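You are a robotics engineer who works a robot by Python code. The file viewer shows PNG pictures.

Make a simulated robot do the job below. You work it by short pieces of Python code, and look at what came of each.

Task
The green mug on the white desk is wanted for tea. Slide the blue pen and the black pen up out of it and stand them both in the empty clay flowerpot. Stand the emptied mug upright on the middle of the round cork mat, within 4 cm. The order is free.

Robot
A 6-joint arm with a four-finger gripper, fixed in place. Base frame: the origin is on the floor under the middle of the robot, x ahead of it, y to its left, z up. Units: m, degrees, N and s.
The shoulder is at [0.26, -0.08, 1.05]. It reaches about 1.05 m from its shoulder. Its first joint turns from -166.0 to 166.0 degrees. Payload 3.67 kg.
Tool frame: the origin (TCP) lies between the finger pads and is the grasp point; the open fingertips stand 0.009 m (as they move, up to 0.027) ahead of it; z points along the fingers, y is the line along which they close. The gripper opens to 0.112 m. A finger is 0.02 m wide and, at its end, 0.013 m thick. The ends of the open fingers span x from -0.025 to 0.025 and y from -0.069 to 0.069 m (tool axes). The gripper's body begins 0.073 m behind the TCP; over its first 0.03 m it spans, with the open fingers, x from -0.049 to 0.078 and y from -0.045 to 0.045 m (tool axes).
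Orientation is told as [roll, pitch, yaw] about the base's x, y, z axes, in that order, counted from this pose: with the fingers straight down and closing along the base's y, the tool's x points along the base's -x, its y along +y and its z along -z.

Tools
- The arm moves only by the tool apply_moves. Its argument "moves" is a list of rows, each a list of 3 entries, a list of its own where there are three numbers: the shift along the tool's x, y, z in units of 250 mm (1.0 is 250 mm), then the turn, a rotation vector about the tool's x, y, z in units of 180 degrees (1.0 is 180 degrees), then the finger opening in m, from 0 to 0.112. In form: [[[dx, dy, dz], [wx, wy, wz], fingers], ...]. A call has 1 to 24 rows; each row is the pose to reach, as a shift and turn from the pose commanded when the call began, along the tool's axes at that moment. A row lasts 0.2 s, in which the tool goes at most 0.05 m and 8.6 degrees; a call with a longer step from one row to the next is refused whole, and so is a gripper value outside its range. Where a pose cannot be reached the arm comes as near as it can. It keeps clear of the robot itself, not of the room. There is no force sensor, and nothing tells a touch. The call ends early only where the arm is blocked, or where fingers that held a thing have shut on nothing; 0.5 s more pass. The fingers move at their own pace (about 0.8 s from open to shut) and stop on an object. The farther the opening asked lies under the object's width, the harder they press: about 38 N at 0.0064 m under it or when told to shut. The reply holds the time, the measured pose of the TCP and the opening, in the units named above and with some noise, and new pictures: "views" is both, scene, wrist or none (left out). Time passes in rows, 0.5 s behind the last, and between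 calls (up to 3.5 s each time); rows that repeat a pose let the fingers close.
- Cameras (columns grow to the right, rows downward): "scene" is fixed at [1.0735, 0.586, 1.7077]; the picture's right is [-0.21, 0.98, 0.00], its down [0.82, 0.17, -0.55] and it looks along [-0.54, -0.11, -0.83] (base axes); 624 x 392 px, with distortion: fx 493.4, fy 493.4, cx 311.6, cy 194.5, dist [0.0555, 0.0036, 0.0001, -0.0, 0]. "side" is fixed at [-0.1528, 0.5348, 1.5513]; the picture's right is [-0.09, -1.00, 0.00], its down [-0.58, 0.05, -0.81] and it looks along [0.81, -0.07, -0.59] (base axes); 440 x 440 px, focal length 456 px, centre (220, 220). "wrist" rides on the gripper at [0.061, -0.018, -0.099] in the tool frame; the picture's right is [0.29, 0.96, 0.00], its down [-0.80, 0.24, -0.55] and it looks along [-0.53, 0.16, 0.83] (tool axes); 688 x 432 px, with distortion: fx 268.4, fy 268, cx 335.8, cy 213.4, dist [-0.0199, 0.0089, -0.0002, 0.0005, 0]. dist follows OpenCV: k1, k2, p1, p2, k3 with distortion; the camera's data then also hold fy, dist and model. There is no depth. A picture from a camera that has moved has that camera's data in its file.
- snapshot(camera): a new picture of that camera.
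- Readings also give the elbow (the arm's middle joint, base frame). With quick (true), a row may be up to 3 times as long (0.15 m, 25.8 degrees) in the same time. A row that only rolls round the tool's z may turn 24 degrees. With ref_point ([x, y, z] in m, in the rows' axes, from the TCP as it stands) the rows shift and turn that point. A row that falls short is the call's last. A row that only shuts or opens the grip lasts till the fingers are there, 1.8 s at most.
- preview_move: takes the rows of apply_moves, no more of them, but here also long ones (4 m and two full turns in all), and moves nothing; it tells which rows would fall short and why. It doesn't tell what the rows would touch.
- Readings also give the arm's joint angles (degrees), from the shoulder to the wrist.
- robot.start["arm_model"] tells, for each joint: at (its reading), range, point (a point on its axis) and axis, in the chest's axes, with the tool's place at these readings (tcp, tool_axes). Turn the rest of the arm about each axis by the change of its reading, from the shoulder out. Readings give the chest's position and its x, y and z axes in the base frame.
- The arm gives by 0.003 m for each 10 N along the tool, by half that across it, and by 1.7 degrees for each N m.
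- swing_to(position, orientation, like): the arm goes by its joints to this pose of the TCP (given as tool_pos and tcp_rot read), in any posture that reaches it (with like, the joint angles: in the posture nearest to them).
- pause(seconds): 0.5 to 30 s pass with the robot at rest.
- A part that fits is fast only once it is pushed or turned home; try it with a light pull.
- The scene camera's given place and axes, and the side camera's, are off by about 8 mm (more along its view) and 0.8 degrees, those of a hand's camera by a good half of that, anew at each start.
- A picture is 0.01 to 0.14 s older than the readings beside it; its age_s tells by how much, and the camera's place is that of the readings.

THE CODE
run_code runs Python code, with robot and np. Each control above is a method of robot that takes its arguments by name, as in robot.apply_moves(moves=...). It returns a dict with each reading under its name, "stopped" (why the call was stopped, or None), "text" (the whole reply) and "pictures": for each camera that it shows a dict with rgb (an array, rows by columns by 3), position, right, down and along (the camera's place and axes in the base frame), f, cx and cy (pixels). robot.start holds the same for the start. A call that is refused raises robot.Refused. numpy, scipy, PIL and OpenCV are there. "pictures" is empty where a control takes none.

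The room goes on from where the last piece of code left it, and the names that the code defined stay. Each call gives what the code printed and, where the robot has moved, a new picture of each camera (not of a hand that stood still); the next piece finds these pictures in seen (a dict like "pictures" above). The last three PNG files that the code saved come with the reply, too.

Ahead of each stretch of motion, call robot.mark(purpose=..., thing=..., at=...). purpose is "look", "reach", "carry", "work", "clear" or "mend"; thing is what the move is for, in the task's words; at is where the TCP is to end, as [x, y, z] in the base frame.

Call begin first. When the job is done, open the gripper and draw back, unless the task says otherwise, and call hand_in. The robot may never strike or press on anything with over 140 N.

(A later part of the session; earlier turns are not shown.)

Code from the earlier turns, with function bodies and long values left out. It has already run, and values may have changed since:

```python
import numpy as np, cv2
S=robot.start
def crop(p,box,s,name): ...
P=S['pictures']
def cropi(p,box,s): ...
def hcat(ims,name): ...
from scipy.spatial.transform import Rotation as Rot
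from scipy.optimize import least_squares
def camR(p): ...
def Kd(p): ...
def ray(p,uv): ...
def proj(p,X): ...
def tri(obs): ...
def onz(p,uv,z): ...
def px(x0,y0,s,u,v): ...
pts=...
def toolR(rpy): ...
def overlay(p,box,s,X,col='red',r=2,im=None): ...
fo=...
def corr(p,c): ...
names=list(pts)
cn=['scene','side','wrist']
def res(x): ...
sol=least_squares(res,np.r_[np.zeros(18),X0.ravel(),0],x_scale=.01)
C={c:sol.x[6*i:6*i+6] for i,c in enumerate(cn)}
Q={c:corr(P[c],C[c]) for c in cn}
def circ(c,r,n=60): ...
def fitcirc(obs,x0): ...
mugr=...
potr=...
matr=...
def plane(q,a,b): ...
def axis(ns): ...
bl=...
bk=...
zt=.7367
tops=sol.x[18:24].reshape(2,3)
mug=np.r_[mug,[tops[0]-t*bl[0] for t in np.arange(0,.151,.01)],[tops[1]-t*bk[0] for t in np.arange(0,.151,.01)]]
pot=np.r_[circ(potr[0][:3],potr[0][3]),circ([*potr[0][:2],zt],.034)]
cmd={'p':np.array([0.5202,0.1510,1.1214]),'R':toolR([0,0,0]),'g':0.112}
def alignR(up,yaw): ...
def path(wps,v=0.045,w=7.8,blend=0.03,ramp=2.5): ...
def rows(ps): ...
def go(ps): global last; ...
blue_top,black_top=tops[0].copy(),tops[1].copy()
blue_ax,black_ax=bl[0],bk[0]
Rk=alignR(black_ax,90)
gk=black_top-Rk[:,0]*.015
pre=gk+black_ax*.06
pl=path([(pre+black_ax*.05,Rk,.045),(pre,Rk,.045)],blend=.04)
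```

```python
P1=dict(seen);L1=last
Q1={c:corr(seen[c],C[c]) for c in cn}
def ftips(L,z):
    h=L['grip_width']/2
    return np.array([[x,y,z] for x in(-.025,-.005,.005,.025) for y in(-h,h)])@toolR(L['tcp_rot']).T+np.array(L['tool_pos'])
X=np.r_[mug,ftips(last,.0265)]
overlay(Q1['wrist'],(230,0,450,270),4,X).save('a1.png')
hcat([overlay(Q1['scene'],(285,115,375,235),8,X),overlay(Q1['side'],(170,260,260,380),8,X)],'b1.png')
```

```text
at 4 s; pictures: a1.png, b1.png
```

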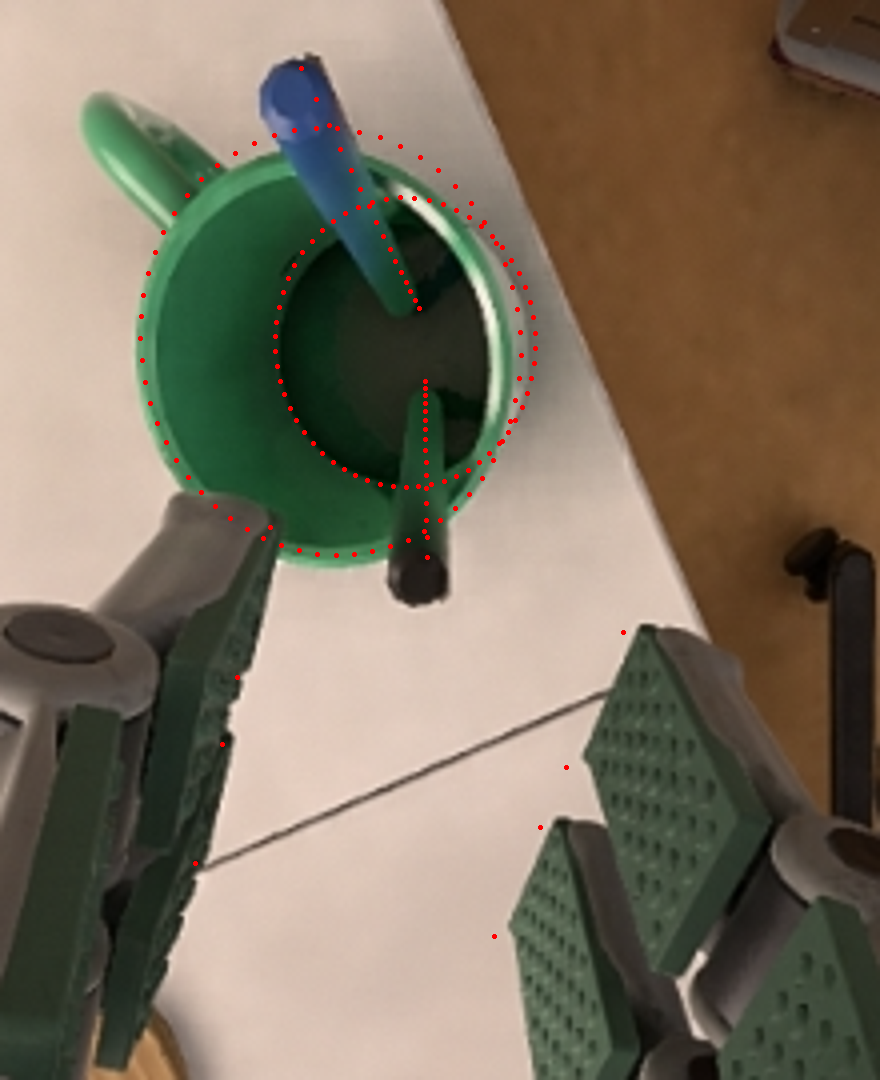

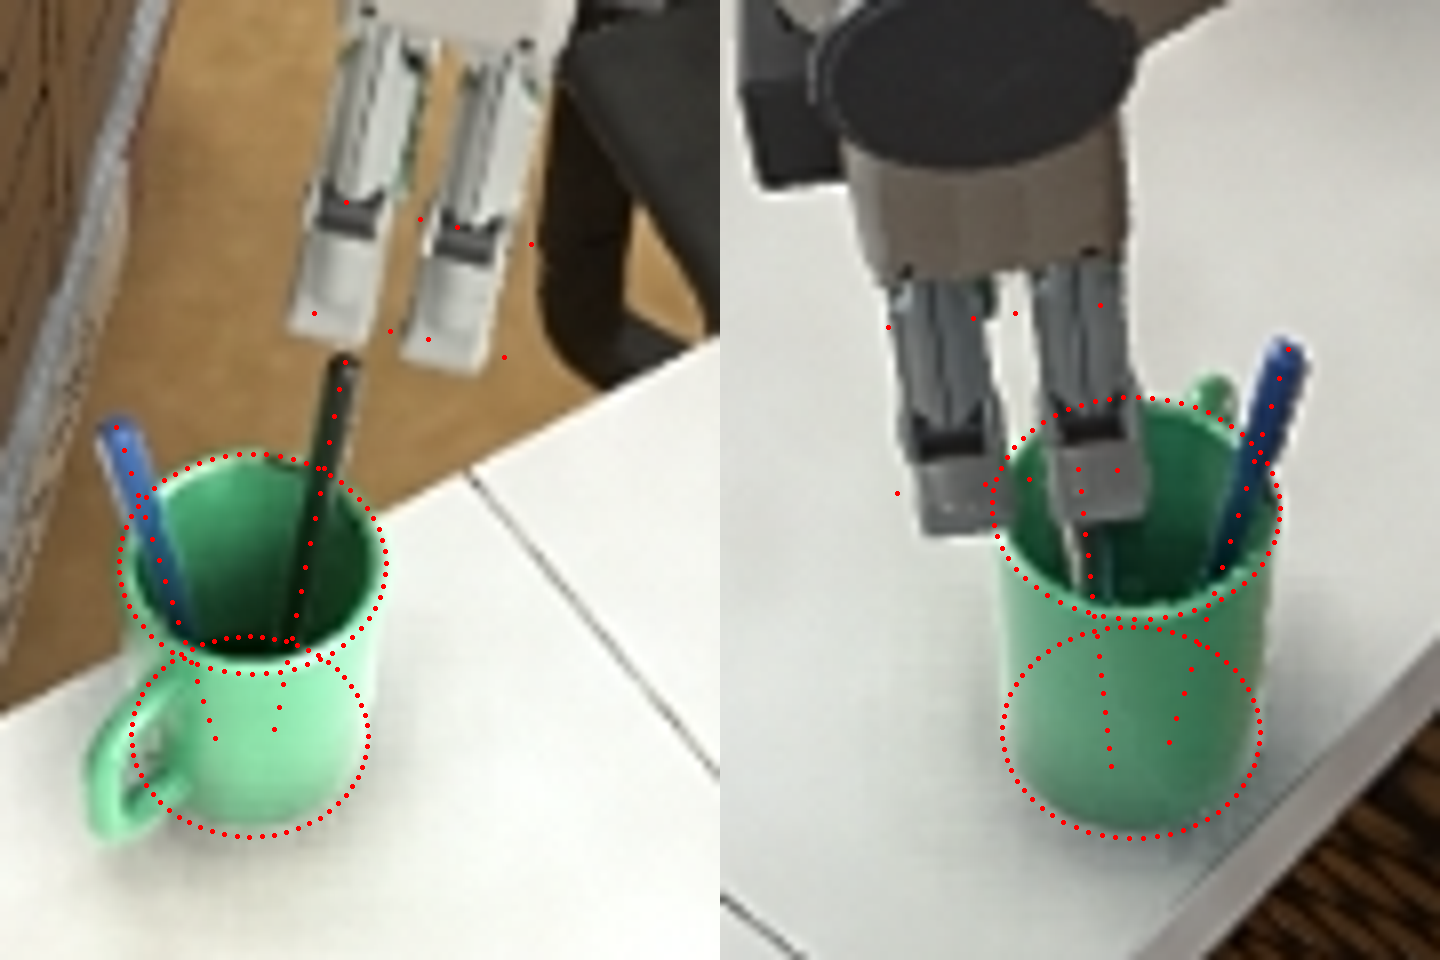

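```python
views=[(P,S),(P1,L1)]
obs=[]  # (view,cam,name,uv,sigma)
for n in names:
    for i,c in enumerate(cn): obs.append((0,c,n,pts[n][i],0.4 if n in('blue','black','seam') else (1.0 if n!='mat' else 2)))
obs+=[(1,'wrist','blue',px(230,0,4,291,95),1.),(1,'wrist','black',px(230,0,4,418,578),1.),(1,'wrist','mugrim',px(230,0,4,325,366),2.)]
fobs=[]
for c in cn:
    for (a,b),uv in fo[c]: fobs.append((0,c,a,np.sign(b),0,uv,1.0 if c=='wrist' else .8))
for a,s,uv in[(.025,1,(642,626)),(.005,1,(584,757)),(-.005,1,(556,819)),(-.025,1,(509,927)),(.025,-1,(279,525))]:
    fobs.append((1,'wrist',a,s,0,px(230,0,4,*uv),1.))
for a,uv in[(.025,(287,331)),(.005,(364,348)),(-.005,(400,358)),(-.025,(478,376))]:
    fobs.append((1,'scene',a,-1,.012,px(285,115,8,*uv),.7))
for a,uv in[(.025,(1142,516)),(.005,(1056,523)),(-.005,(1010,528)),(-.025,(922,535))]:
    fobs.append((1,'side',a,1,.012,px(170,260,8,uv[0]-720,uv[1]),.7))
ztip=[.009,.0255]
def BA():
    global C,XS
    nv=len(views);nn=len(names)
    def res(x):
        r=[];X=x[18:18+3*nn].reshape(-1,3);E=x[18+3*nn:].reshape(nv,2)
        qs={}
        for i,c in enumerate(cn):
            cc=x[6*i:6*i+6];k=.6 if c=='wrist' else 1
            r+=list(cc[:3]/(k*np.array([.005,.005,.008])))+list(cc[3:]/(k*np.radians(.5)))
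            for v in range(nv):qs[v,c]=corr(views[v][0][c],cc)
        for v,c,n,uv,s in obs:r+=list((proj(qs[v,c],X[names.index(n)])[0]-uv)/s)
        for v,c,a,sg,o,uv,s in fobs:
            L=views[v][1]
            r+=list((proj(qs[v,c],np.array(L['tool_pos'])+toolR(L['tcp_rot'])@np.array([a,sg*(L['grip_width']/2+o+E[v,0]),ztip[v]+E[v,1]]))[0]-uv)/s)
        r+=list(E.ravel()/.0012)
        return np.array(r)
    s=least_squares(res,np.r_[sol.x[:-1],np.zeros(2*nv)],x_scale=.01)
    C={c:s.x[6*i:6*i+6] for i,c in enumerate(cn)};XS=dict(zip(names,s.x[18:18+3*nn].reshape(-1,3)))
    print(s.cost,np.abs(s.fun).max(),C,XS,s.x[18+3*nn:],sep='\n')
BA()
Q={c:corr(P[c],C[c]) for c in cn};Q1={c:corr(P1[c],C[c]) for c in cn}
bl=axis([plane(Q['scene'],px(280,145,10,200,232),px(280,145,10,285,490)),plane(Q['side'],px(185,285,10,556,188),px(185,285,10,478,465)),plane(Q['wrist'],px(470,80,7,530,398),px(470,80,7,400,330)),plane(Q1['wrist'],px(230,0,4,291,95),px(230,0,4,402,302))])
bk=axis([plane(Q['scene'],px(280,145,10,482,153),px(280,145,10,412,505)),plane(Q['side'],px(185,285,10,297,335),px(185,285,10,313,495)),plane(Q['wrist'],px(470,80,7,912,303),px(470,80,7,490,255)),plane(Q1['wrist'],px(230,0,4,418,578),px(230,0,4,426,402))])
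print(bl,bk)
for n,a,uv in[('blue',bl[0],(402,302)),('black',bk[0],(426,402))]:
    b=onz(Q1['wrist'],px(230,0,4,*uv),.75);d=XS[n]-b;print(n,b,d/np.linalg.norm(d),np.linalg.norm(d))
print('black in tool',toolR(L1['tcp_rot']).T@(XS['black']-L1['tool_pos']))
```

```text
32.119631385741904
3.0704380087403154
{'scene': array([-0.0013,  0.0011, -0.0246, -0.0048, -0.0019, -0.001 ]), 'side': array([ 0.0007,  0.004 ,  0.0027, -0.0003,  0.0057, -0.0089]), 'wrist': array([ 0.0018, -0.0011, -0.005 , -0.0042,  0.0007, -0.0027])}
{'blue': array([0.4815, 0.4293, 0.8757]), 'black': array([0.4466, 0.485 , 0.8749]), 'mugrim': array([0.4798, 0.4665, 0.8225]), 'potrim': array([0.8428, 0.4063, 0.8621]), 'mat': array([0.5534, 0.7593, 0.7392]), 'seam': array([0.3722, 0.5128, 0.7309])}
[ 0.0003 -0.0011  0.0012  0.0014]
(array([ 0.0024, -0.1747,  0.9846]), array([-0.0091, -0.0106, -0.0053,  0.0034])) (array([-0.1733,  0.0779,  0.9818]), array([ 0.007 ,  0.0077, -0.0091,  0.0095]))
blue [0.4804 0.4529 0.75  ] [ 0.0086 -0.1848  0.9827] 0.12787526249402711
black [0.4678 0.4731 0.75  ] [-0.1668  0.0936  0.9815] 0.12722609371306767
black in tool [ 0.011  -0.0011  0.0647]
at 4 s; pictures: none, as the robot has not moved
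```

```python
gk=cmd['p']+Rk@np.array([-.004,-.001,.063])
robot.mark(purpose="reach",thing="black pen",at=gk.tolist())
pl=path([(gk,Rk,.03)],v=.025,ramp=2)+[(gk,Rk,.003)]
go(pl);
```

```text
6 rows; stopped: None
time_s: 6.2
tool_pos: [0.447, 0.4987, 0.8755]
tcp_rot: [-10.0, 4.5, 89.5]
grip_width: 0.0103
joint angles: [-82.6, 41.2, 0.0, 95.3, -14.4, 47.6, 2.8]
elbow: [0.3011, 0.2316, 1.3432]
joints allow a turn about the tool's z of: [170.0, -170.0]
chest position: [0.2604, 0.0003, 1.049]
chest axes: [[1.0, 0.0, -0.0012], [0.0, 1.0, -0.0014], [0.0012, 0.0014, 1.0]]
cmd [0.447 0.499 0.874] err [ 0.     -0.0003  0.0015] [-0.0822  0.1672 -0.1199]
at 6 s; pictures: scene, wrist, side
```

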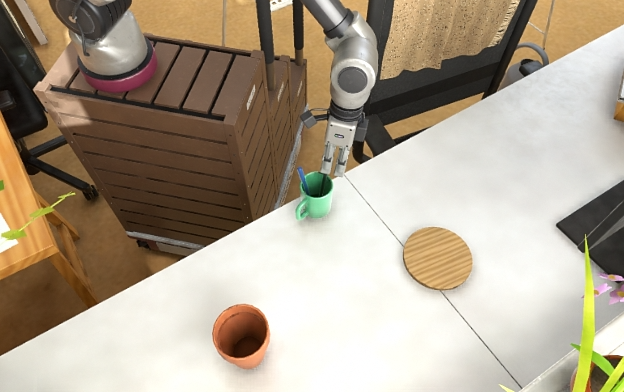

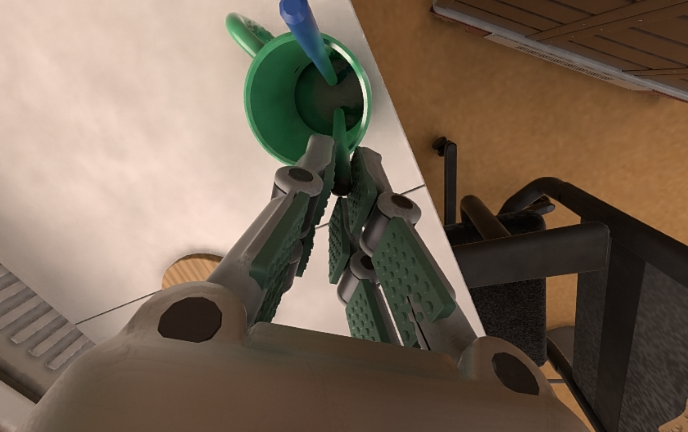

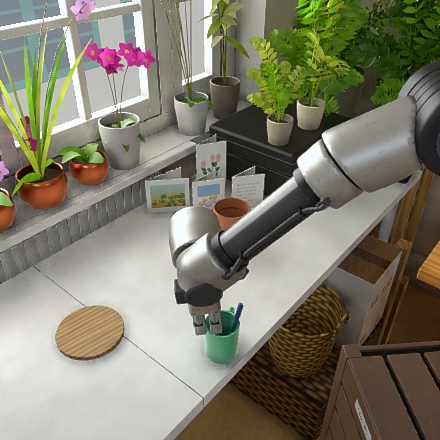

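```python
P2=dict(seen);L2=last
def tw(L,X):return np.atleast_2d(X)@toolR(L['tcp_rot']).T+np.array(L['tool_pos'])
Q2={c:corr(seen[c],C[c]) for c in cn}
X=tw(last,[[.015,0,z] for z in np.arange(0,.141,.02)])
hcat([overlay(Q2['wrist'],(260,70,430,290),4,X),overlay(Q2['scene'],(290,130,370,230),8,X),overlay(Q2['side'],(180,280,260,380),8,X)],'a2.png')
```

```text
at 6 s; pictures: a2.png
```

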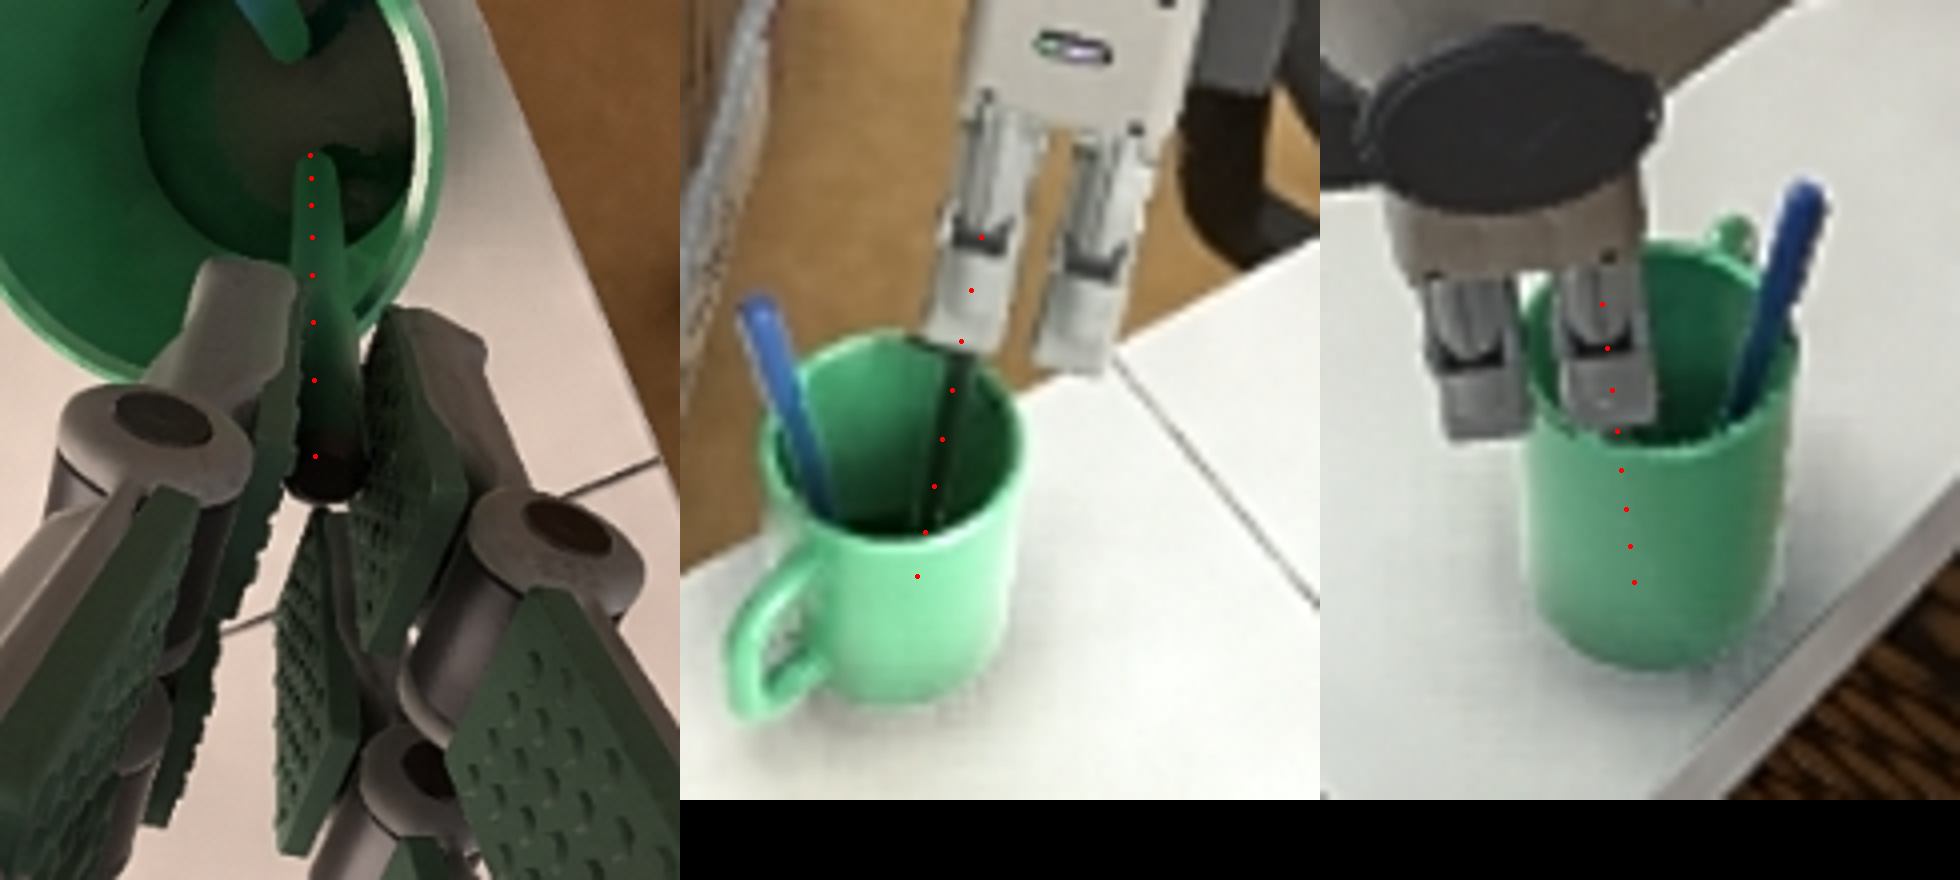

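```python
potc=np.array([.839,.405])
Rp1=alignR([0,-.12,1],90)
up=gk+np.array([-.02,.009,.175])
over=np.array([potc[0],potc[1]-.006,1.03])
robot.mark(purpose="carry",thing="black pen",at=[over[0],over[1],.88])
pl=path([(up,Rk,.003),(over+[0,0,.02],Rp1,.003),(over,Rp1,.003)],v=.036,blend=.04,ramp=3.5)
print(len(pl),robot.preview_move(moves=rows(pl))['text'])
go(pl);
```

```text
21 every row is in reach
21 rows; stopped: None
time_s: 11.3
tool_pos: [0.8382, 0.4006, 1.0311]
tcp_rot: [0.0, -6.5, 89.9]
grip_width: 0.0103
joint angles: [-43.5, 50.3, 0.0, 48.2, 4.9, 76.9, -47.4]
elbow: [0.5135, 0.1632, 1.2893]
joints allow a turn about the tool's z of: [220.0, -120.0]
chest position: [0.2629, 0.0007, 1.0484]
chest axes: [[1.0, 0.0, -0.0017], [0.0, 1.0, -0.001], [0.0017, 0.001, 1.0]]
cmd [0.839 0.399 1.03 ] err [-0.0008  0.0016  0.0011] [-0.3428  0.0003 -0.1   ]
at 11 s; pictures: scene, wrist, side
```

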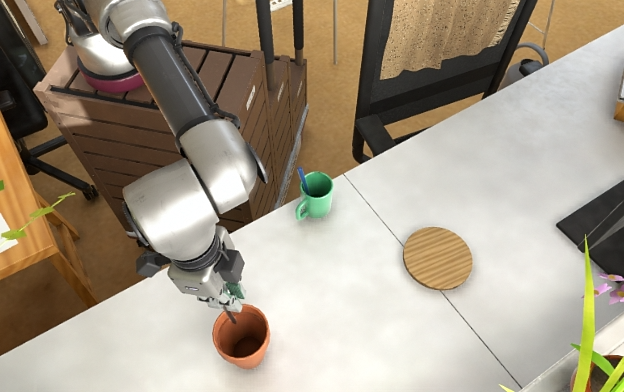

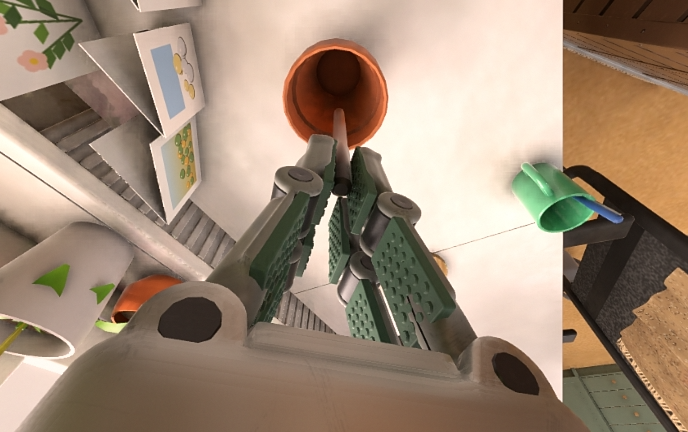

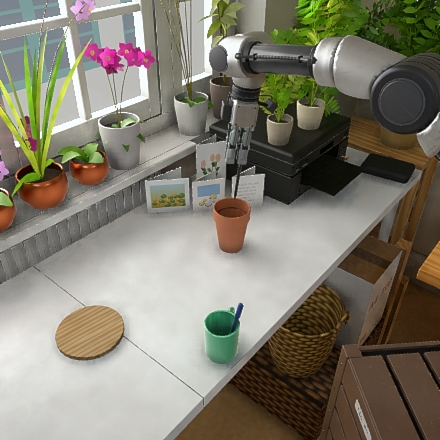

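```python
P3=dict(seen);L3=last
Q3={c:corr(seen[c],C[c]) for c in cn}
X=np.r_[tw(last,[[.015,0,z] for z in np.arange(0,.141,.02)]),circ(XS['potrim'],.0485,24),ftips(last,.026)]
hcat([overlay(Q3['wrist'],(270,25,400,165),6,X),overlay(Q3['wrist'],(500,140,640,250),6,np.array([XS['blue'],XS['mugrim'],XS['seam']]))],'a3.png')
hcat([overlay(Q3['scene'],(190,270,280,375),8,X),overlay(Q3['side'],(195,135,275,260),8,X)],'b3.png')
```

```text
at 11 s; pictures: a3.png, b3.png
```

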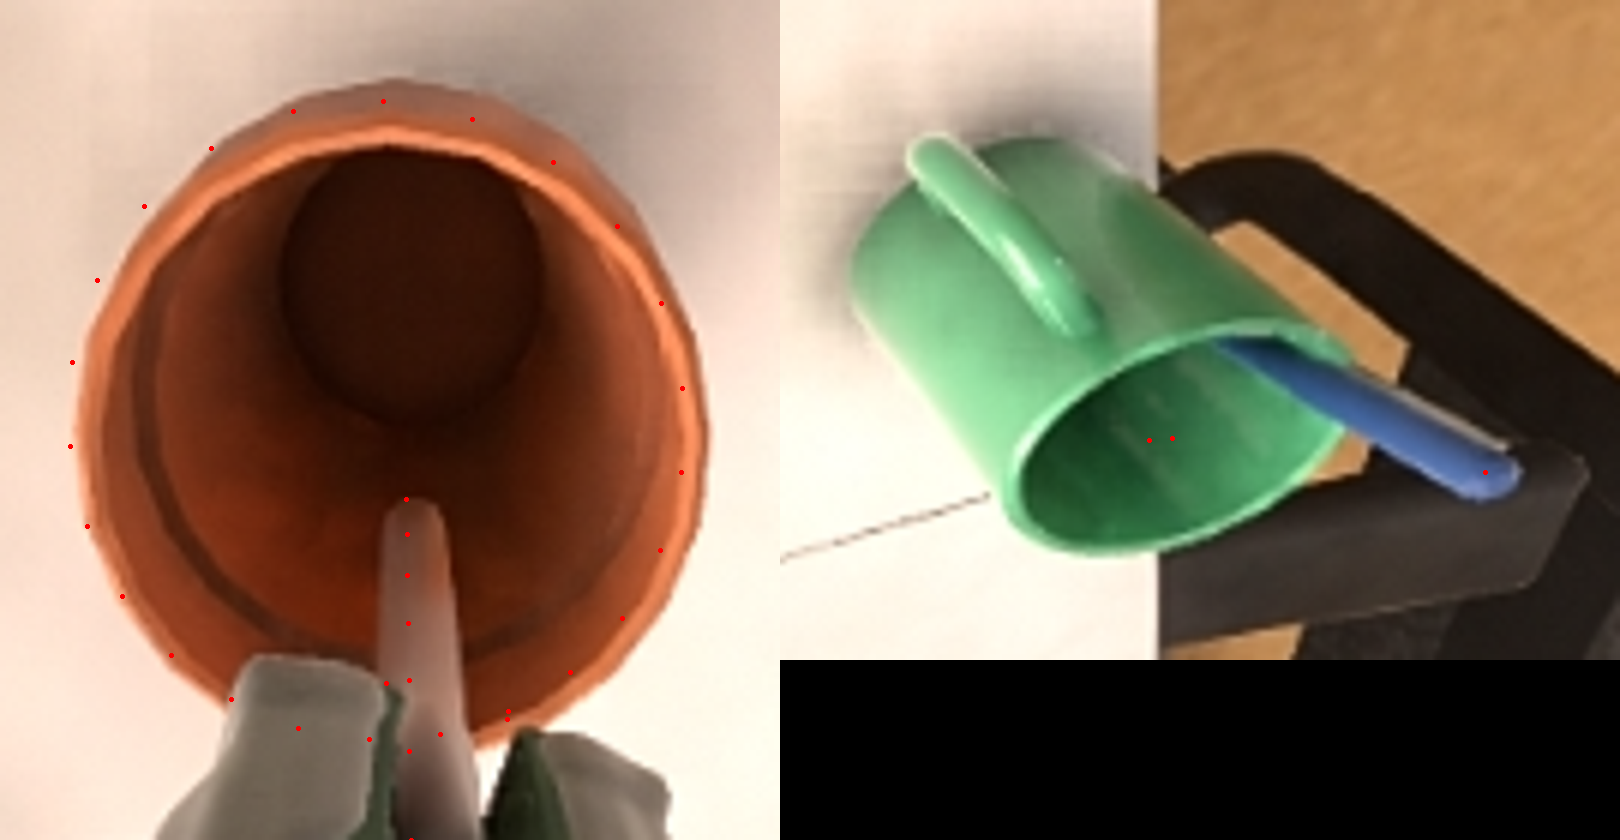

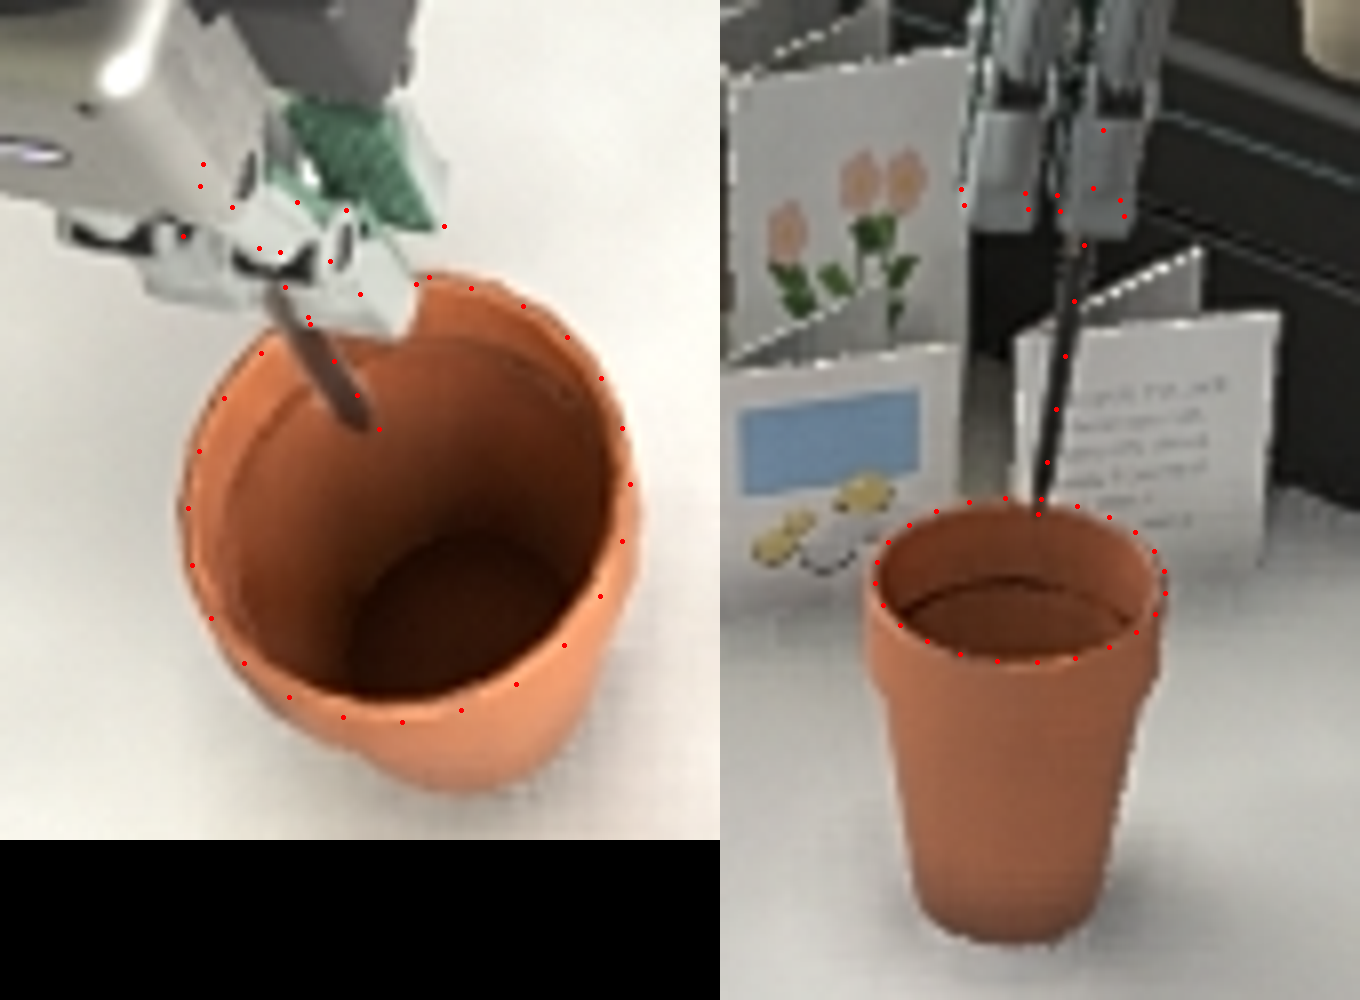

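```python
views.append((P3,L3));ztip.append(.026)
obs+=[(2,'wrist','blue',px(500,140,6,1493-780,477),.7),(2,'wrist','potrim',px(270,25,6,393,443),1.2),(2,'wrist','mugrim',px(500,140,6,1177-780,437),1.5)]
for a,uv in[(.025,(1131,240)),(.005,(1066,235)),(-.005,(1034,232)),(-.025,(969,228))]:
    fobs.append((2,'side',a,1,.012,px(195,135,8,uv[0]-720,uv[1]),.7))
for a,uv in[(.025,(146,292)),(-.025,(396,341))]:
    fobs.append((2,'scene',a,-1,.012,px(190,270,8,*uv),1.))
BA()
Q={c:corr(P[c],C[c]) for c in cn};Q1={c:corr(P1[c],C[c]) for c in cn};Q3={c:corr(P3[c],C[c]) for c in cn};Q2={c:corr(P2[c],C[c]) for c in cn}
potr=fitcirc([(Q['scene'],[px(200,295,7,*a) for a in[(92,275),(300,61),(478,235),(265,458),(150,125),(420,110),(420,388),(140,405)]]),
(Q['side'],[px(195,185,7,a[0]-560,a[1]) for a in[(688,162),(818,86),(948,160),(818,236)]]),
(Q['wrist'],[px(370,238,7,a[0]-1120,a[1]) for a in[(1228,440),(1420,310),(1370,521),(1300,340),(1490,485)]]),
(Q3['wrist'],[px(270,25,6,*a) for a in[(390,125),(77,430),(703,440),(205,177),(565,180),(620,670),(150,630),(90,340)]])],[.836,.404,.863,.048])
potf=fitcirc([(Q3['scene'],[px(190,270,8,*a) for a in[(346,665),(380,580),(475,532),(560,565),(425,545)]]),
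(Q3['wrist'],[px(270,25,6,*a) for a in[(279,285),(544,285),(412,425),(315,190),(510,190),(320,385),(505,385)]])],[.838,.406,.742,.028])
print(potr,potf)
t=tri([(Q3['scene'],px(190,270,8,366,430)),(Q3['side'],px(195,135,8,1038-720,514)),(Q3['wrist'],px(270,25,6,412,503))]);print(t,toolR(L3['tcp_rot']).T@(t[0]-L3['tool_pos']))
```

```text
37.929850378118736
3.011656421275714
{'scene': array([ 0.0025,  0.0022, -0.0241, -0.0034, -0.0054, -0.0021]), 'side': array([ 0.0004,  0.0051,  0.0027,  0.001 ,  0.0062, -0.0096]), 'wrist': array([ 0.0019, -0.0008, -0.0051, -0.0024,  0.0001, -0.0021])}
{'blue': array([0.4813, 0.4291, 0.8762]), 'black': array([0.4465, 0.4849, 0.8751]), 'mugrim': array([0.4796, 0.4661, 0.8228]), 'potrim': array([0.8415, 0.4046, 0.861 ]), 'mat': array([0.5531, 0.7586, 0.7395]), 'seam': array([0.372 , 0.5123, 0.7316])}
[ 0.0003 -0.0012  0.0011  0.0013  0.0006  0.    ]
(array([0.8404, 0.4075, 0.864 , 0.0489]), np.float64(0.8300146068753957)) (array([0.8403, 0.4069, 0.7425, 0.0283]), np.float64(0.4503776295966766))
(array([0.8382, 0.401 , 0.8911]), [0.0012, 0.0007, 0.0008]) [0.0155 0.     0.1391]
at 11 s; pictures: none, as the robot has not moved
```

```python
potc=np.array([.8404,.407])
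pd1=cmd['p']+np.array([.002,.001,-.148])
robot.mark(purpose="carry",thing="black pen",at=pd1.tolist())
go(path([(pd1,Rp1,.003)],v=.028,ramp=3));
robot.mark(purpose="clear",thing="black pen",at=pd1.tolist())
if last['stopped'] is None: go([(pd1,Rp1,.024)])
```

```text
9 rows; stopped: None
time_s: 13.5
tool_pos: [0.8403, 0.4014, 0.8832]
tcp_rot: [0.0, -6.5, 89.9]
grip_width: 0.0103
joint angles: [-43.5, 56.7, 0.0, 58.3, 5.5, 60.4, -49.0]
elbow: [0.532, 0.1789, 1.2498]
joints allow a turn about the tool's z of: [220.0, -120.0]
chest position: [0.2629, 0.0007, 1.0484]
chest axes: [[1.0, 0.0, -0.0017], [0.0, 1.0, -0.0011], [0.0017, 0.0011, 1.0]]
cmd [0.841 0.4   0.882] err [-0.0007  0.0014  0.0012] [-0.3428  0.0003 -0.1   ]
1 rows; stopped: None
time_s: 14.3
tool_pos: [0.8405, 0.401, 0.8834]
tcp_rot: [0.2, -7.0, 90.0]
grip_width: 0.0238
joint angles: [-43.3, 56.6, 0.0, 58.5, 6.0, 60.2, -49.4]
elbow: [0.5341, 0.1771, 1.2512]
joints allow a turn about the tool's z of: [220.0, -120.0]
chest position: [0.2629, 0.0007, 1.0484]
chest axes: [[1.0, 0.0, -0.0017], [0.0, 1.0, -0.001], [0.0017, 0.001, 1.0]]
cmd [0.841 0.4   0.882] err [-0.0005  0.001   0.0014] [0.1572 0.1985 0.0241]
at 14 s; pictures: scene, wrist, side
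```

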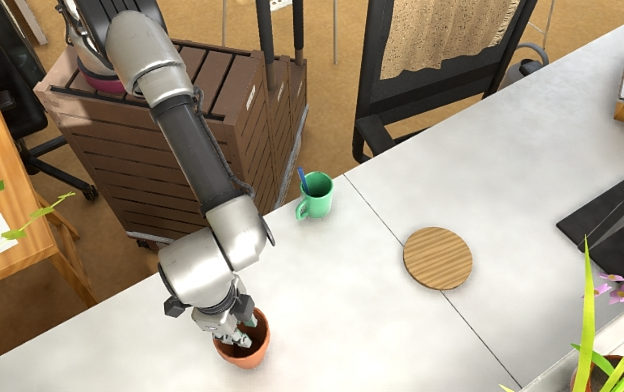

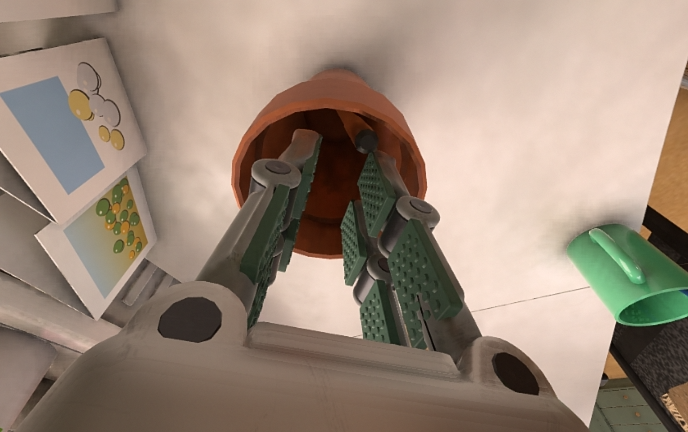

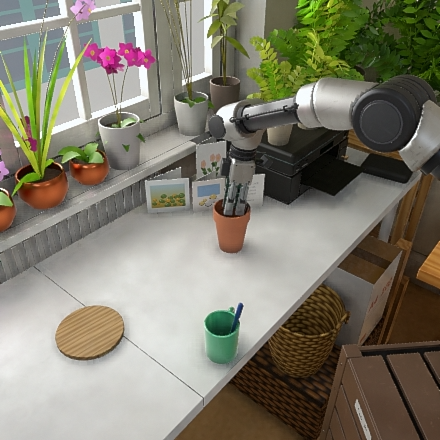

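```python
blue_top=XS['blue'].copy();blue_ax=np.array([.005,-.18,.984]);blue_ax/=np.linalg.norm(blue_ax)
Rb=alignR(blue_ax,90)
off=np.array([-.0003,.0007,.0014])
gb=blue_top-Rb[:,0]*.015-off
preb=gb+blue_ax*.055
robot.mark(purpose="reach",thing="blue pen",at=gb.tolist())
pl=path([(pd1+[0,0,.11],Rp1,.024),(preb+blue_ax*.06,Rb,.036),(preb,Rb,.036)],v=.042,blend=.045,ramp=3)
print(len(pl),robot.preview_move(moves=rows(pl))['text'])
go(pl);
```

```text
16 every row is in reach
16 rows; stopped: None
time_s: 18.2
tool_pos: [0.4814, 0.4337, 0.9323]
tcp_rot: [0.4, -10.3, 89.8]
grip_width: 0.0358
joint angles: [-72.4, 26.7, 0.0, 108.6, 5.7, 35.0, -21.8]
elbow: [0.3296, 0.134, 1.4113]
joints allow a turn about the tool's z of: [190.0, -150.0]
chest position: [0.2624, 0.0006, 1.0485]
chest axes: [[1.0, 0.0, -0.0012], [0.0, 1.0, -0.001], [0.0012, 0.001, 1.0]]
cmd [0.4819 0.4333 0.9316] err [-0.0005  0.0004  0.0007] [-0.066   0.1072 -0.1541]
at 18 s; pictures: scene, wrist, side
```

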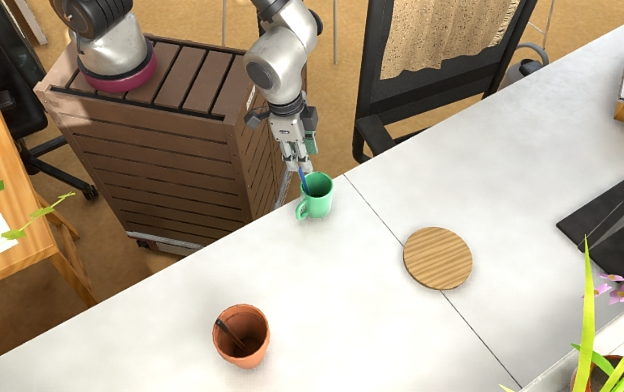

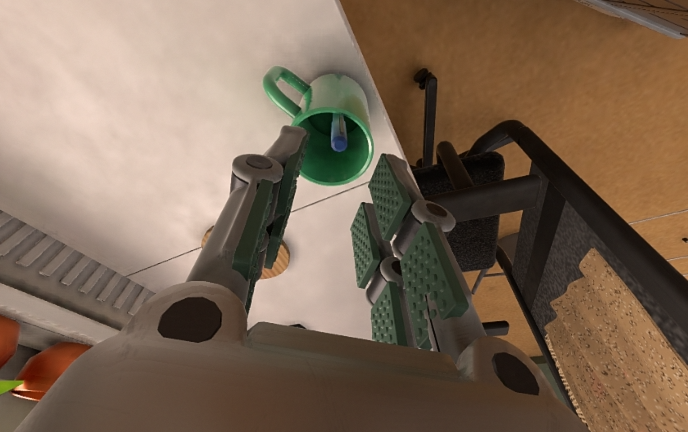

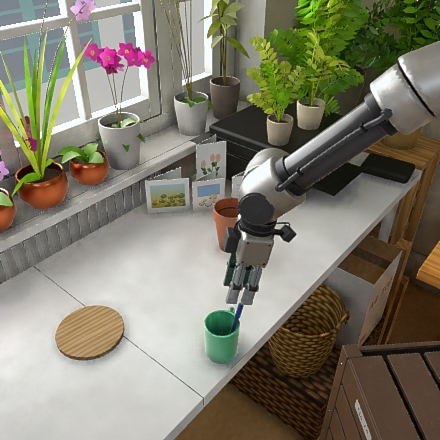

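```python
P4=dict(seen);L4=last
Q4={c:corr(seen[c],C[c]) for c in cn}
X=tw(last,[[.015,0,z] for z in np.arange(.055,.196,.02)])
hcat([overlay(Q4['wrist'],(255,55,405,205),5,X),overlay(Q4['scene'],(270,130,350,230),8,X),overlay(Q4['side'],(195,270,275,370),8,X)],'a4.png')
cropi(Q4['scene'],(200,295,280,375),8).save('b4.png')
```

```text
at 18 s; pictures: b4.png
```

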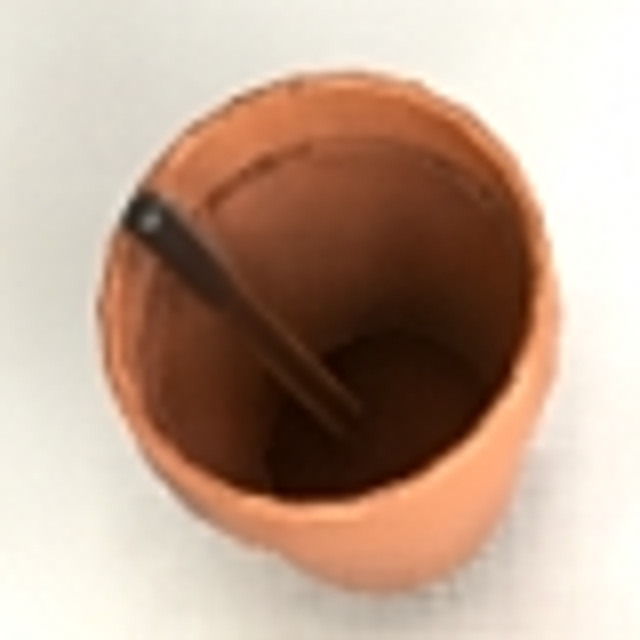

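View /workdir/runs/start0/a4.png

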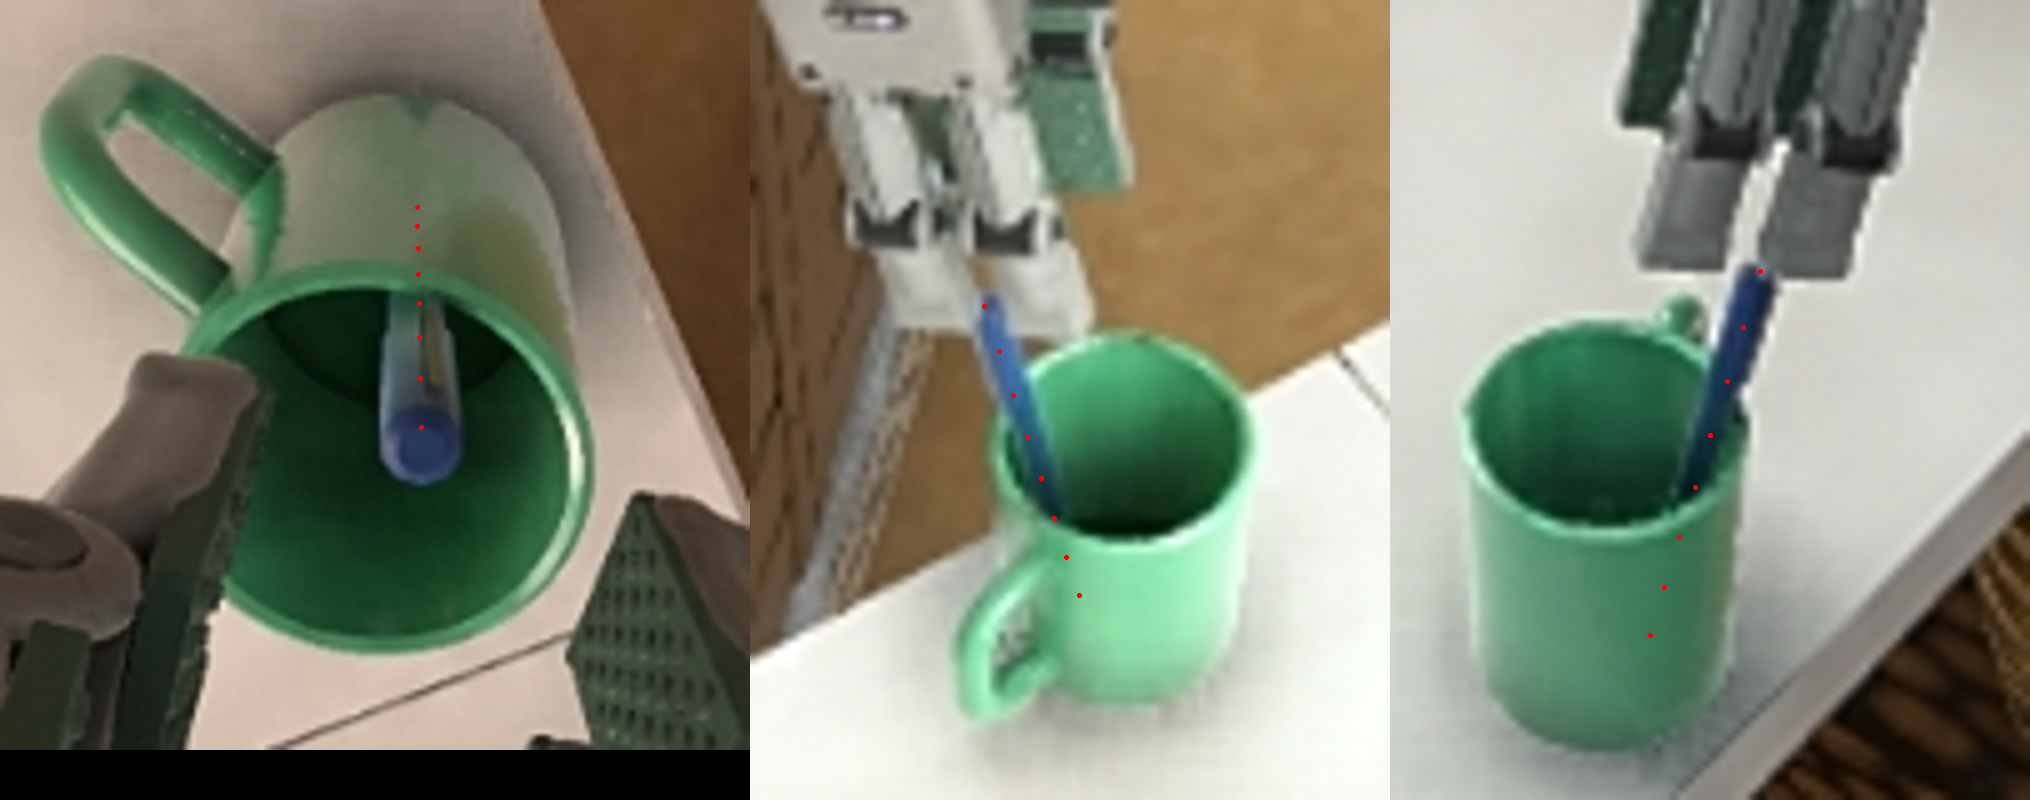

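```python
gb=cmd['p']+Rb@np.array([-.001,0,.054])
robot.mark(purpose="reach",thing="blue pen",at=gb.tolist())
go(path([(gb,Rb,.03)],v=.027,ramp=2)+[(gb,Rb,.003)]);
print('black top in pot',onz(Q4['scene'],px(200,295,8,145,215),.873)[:2]-potc,onz(Q4['scene'],px(200,295,8,360,432),.745)[:2]-potc, onz(Q4['scene'],px(200,295,8,324,296),.863)[:2]-potc)
```

```text
6 rows; stopped: None
time_s: 20.1
tool_pos: [0.4807, 0.4442, 0.8808]
tcp_rot: [0.6, -10.6, 89.7]
grip_width: 0.0102
joint angles: [-72.6, 32.6, 0.0, 108.1, 7.3, 29.5, -23.2]
elbow: [0.3399, 0.1715, 1.3867]
joints allow a turn about the tool's z of: [190.0, -150.0]
chest position: [0.2624, 0.0007, 1.0485]
chest axes: [[1.0, 0.0, -0.0013], [0.0, 1.0, -0.0011], [0.0013, 0.0011, 1.0]]
cmd [0.4816 0.444  0.8787] err [-0.0009  0.0002  0.0021] [ 0.2347  0.303  -0.2174]
black top in pot [-0.0036 -0.0425] [-0.0005 -0.0077] [ 0.0026 -0.0009]
at 20 s; pictures: scene, wrist, side
```

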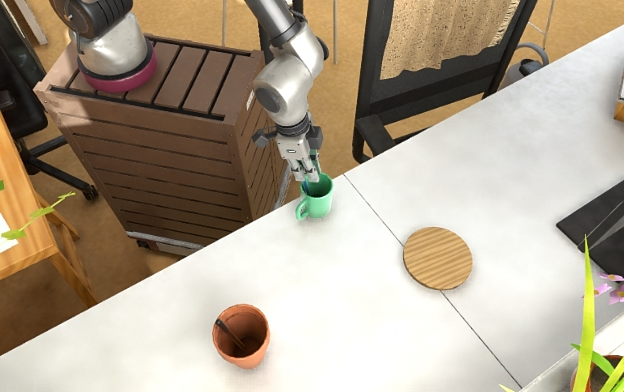

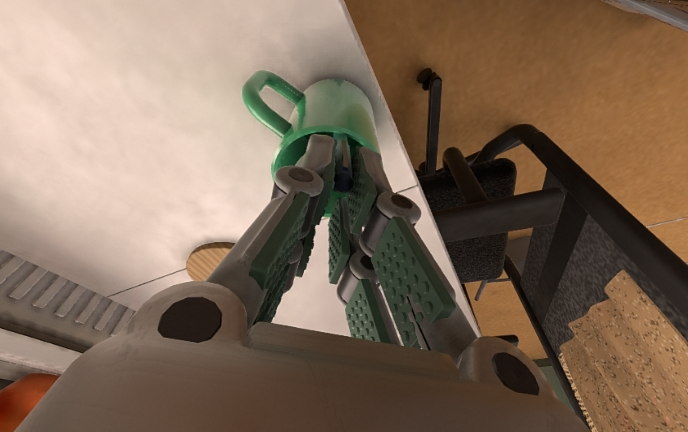

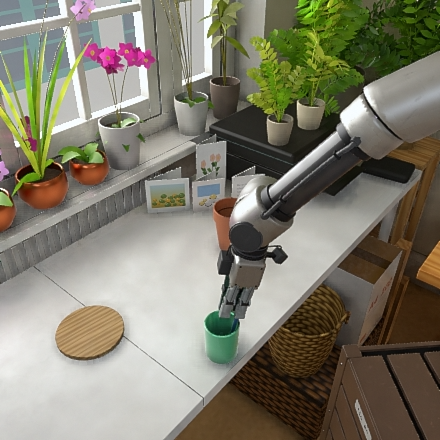

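```python
Rp2=alignR([-.10,0,1],0)
tipxy=potc+[-.005,.0065]
ov=np.r_[tipxy,0]-Rp2@np.array([.015,0,.143]);ov[2]=1.035;ov[:2]-=[-.0006,.001]
up=gb+np.array([0,-.02,.17])
robot.mark(purpose="carry",thing="blue pen",at=[ov[0],ov[1],.886])
pl=path([(up,Rb,.003),(ov+[0,0,.02],Rp2,.003),(ov,Rp2,.003)],v=.036,blend=.04,ramp=3.5)
print(len(pl),robot.preview_move(moves=rows(pl))['text'])
go(pl);
P5={c:robot.snapshot(camera=c)['pictures'][c] for c in cn};L5=last
Q5={c:corr(P5[c],C[c]) for c in cn}
X=tw(last,[[.015,0,z] for z in np.arange(0,.141,.02)])
hcat([overlay(Q5['wrist'],(270,25,400,205),5,np.r_[X,[[*tipxy,.742]],circ([*potc,.864],.0489,24)]),overlay(Q5['scene'],(190,270,280,375),7,X),overlay(Q5['side'],(195,135,275,260),7,X)],'v5.png')
```

```text
21 every row is in reach
21 rows; stopped: None
time_s: 24.6
tool_pos: [0.8357, 0.414, 1.0371]
tcp_rot: [-0.1, -5.6, 0.3]
grip_width: 0.0102
joint angles: [-47.1, 51.5, 0.0, 46.6, -4.3, 78.0, 47.6]
elbow: [0.5063, 0.1835, 1.2792]
joints allow a turn about the tool's z of: [120.0, -220.0]
chest position: [0.2628, 0.0007, 1.0484]
chest axes: [[1.0, -0.0001, -0.0017], [0.0001, 1.0, -0.0011], [0.0017, 0.0011, 1.0]]
cmd [0.8367 0.4125 1.035 ] err [-0.001   0.0015  0.0021] [-0.0998  0.1103  0.2901]
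at 25 s; pictures: scene, wrist, side, v5.png
```

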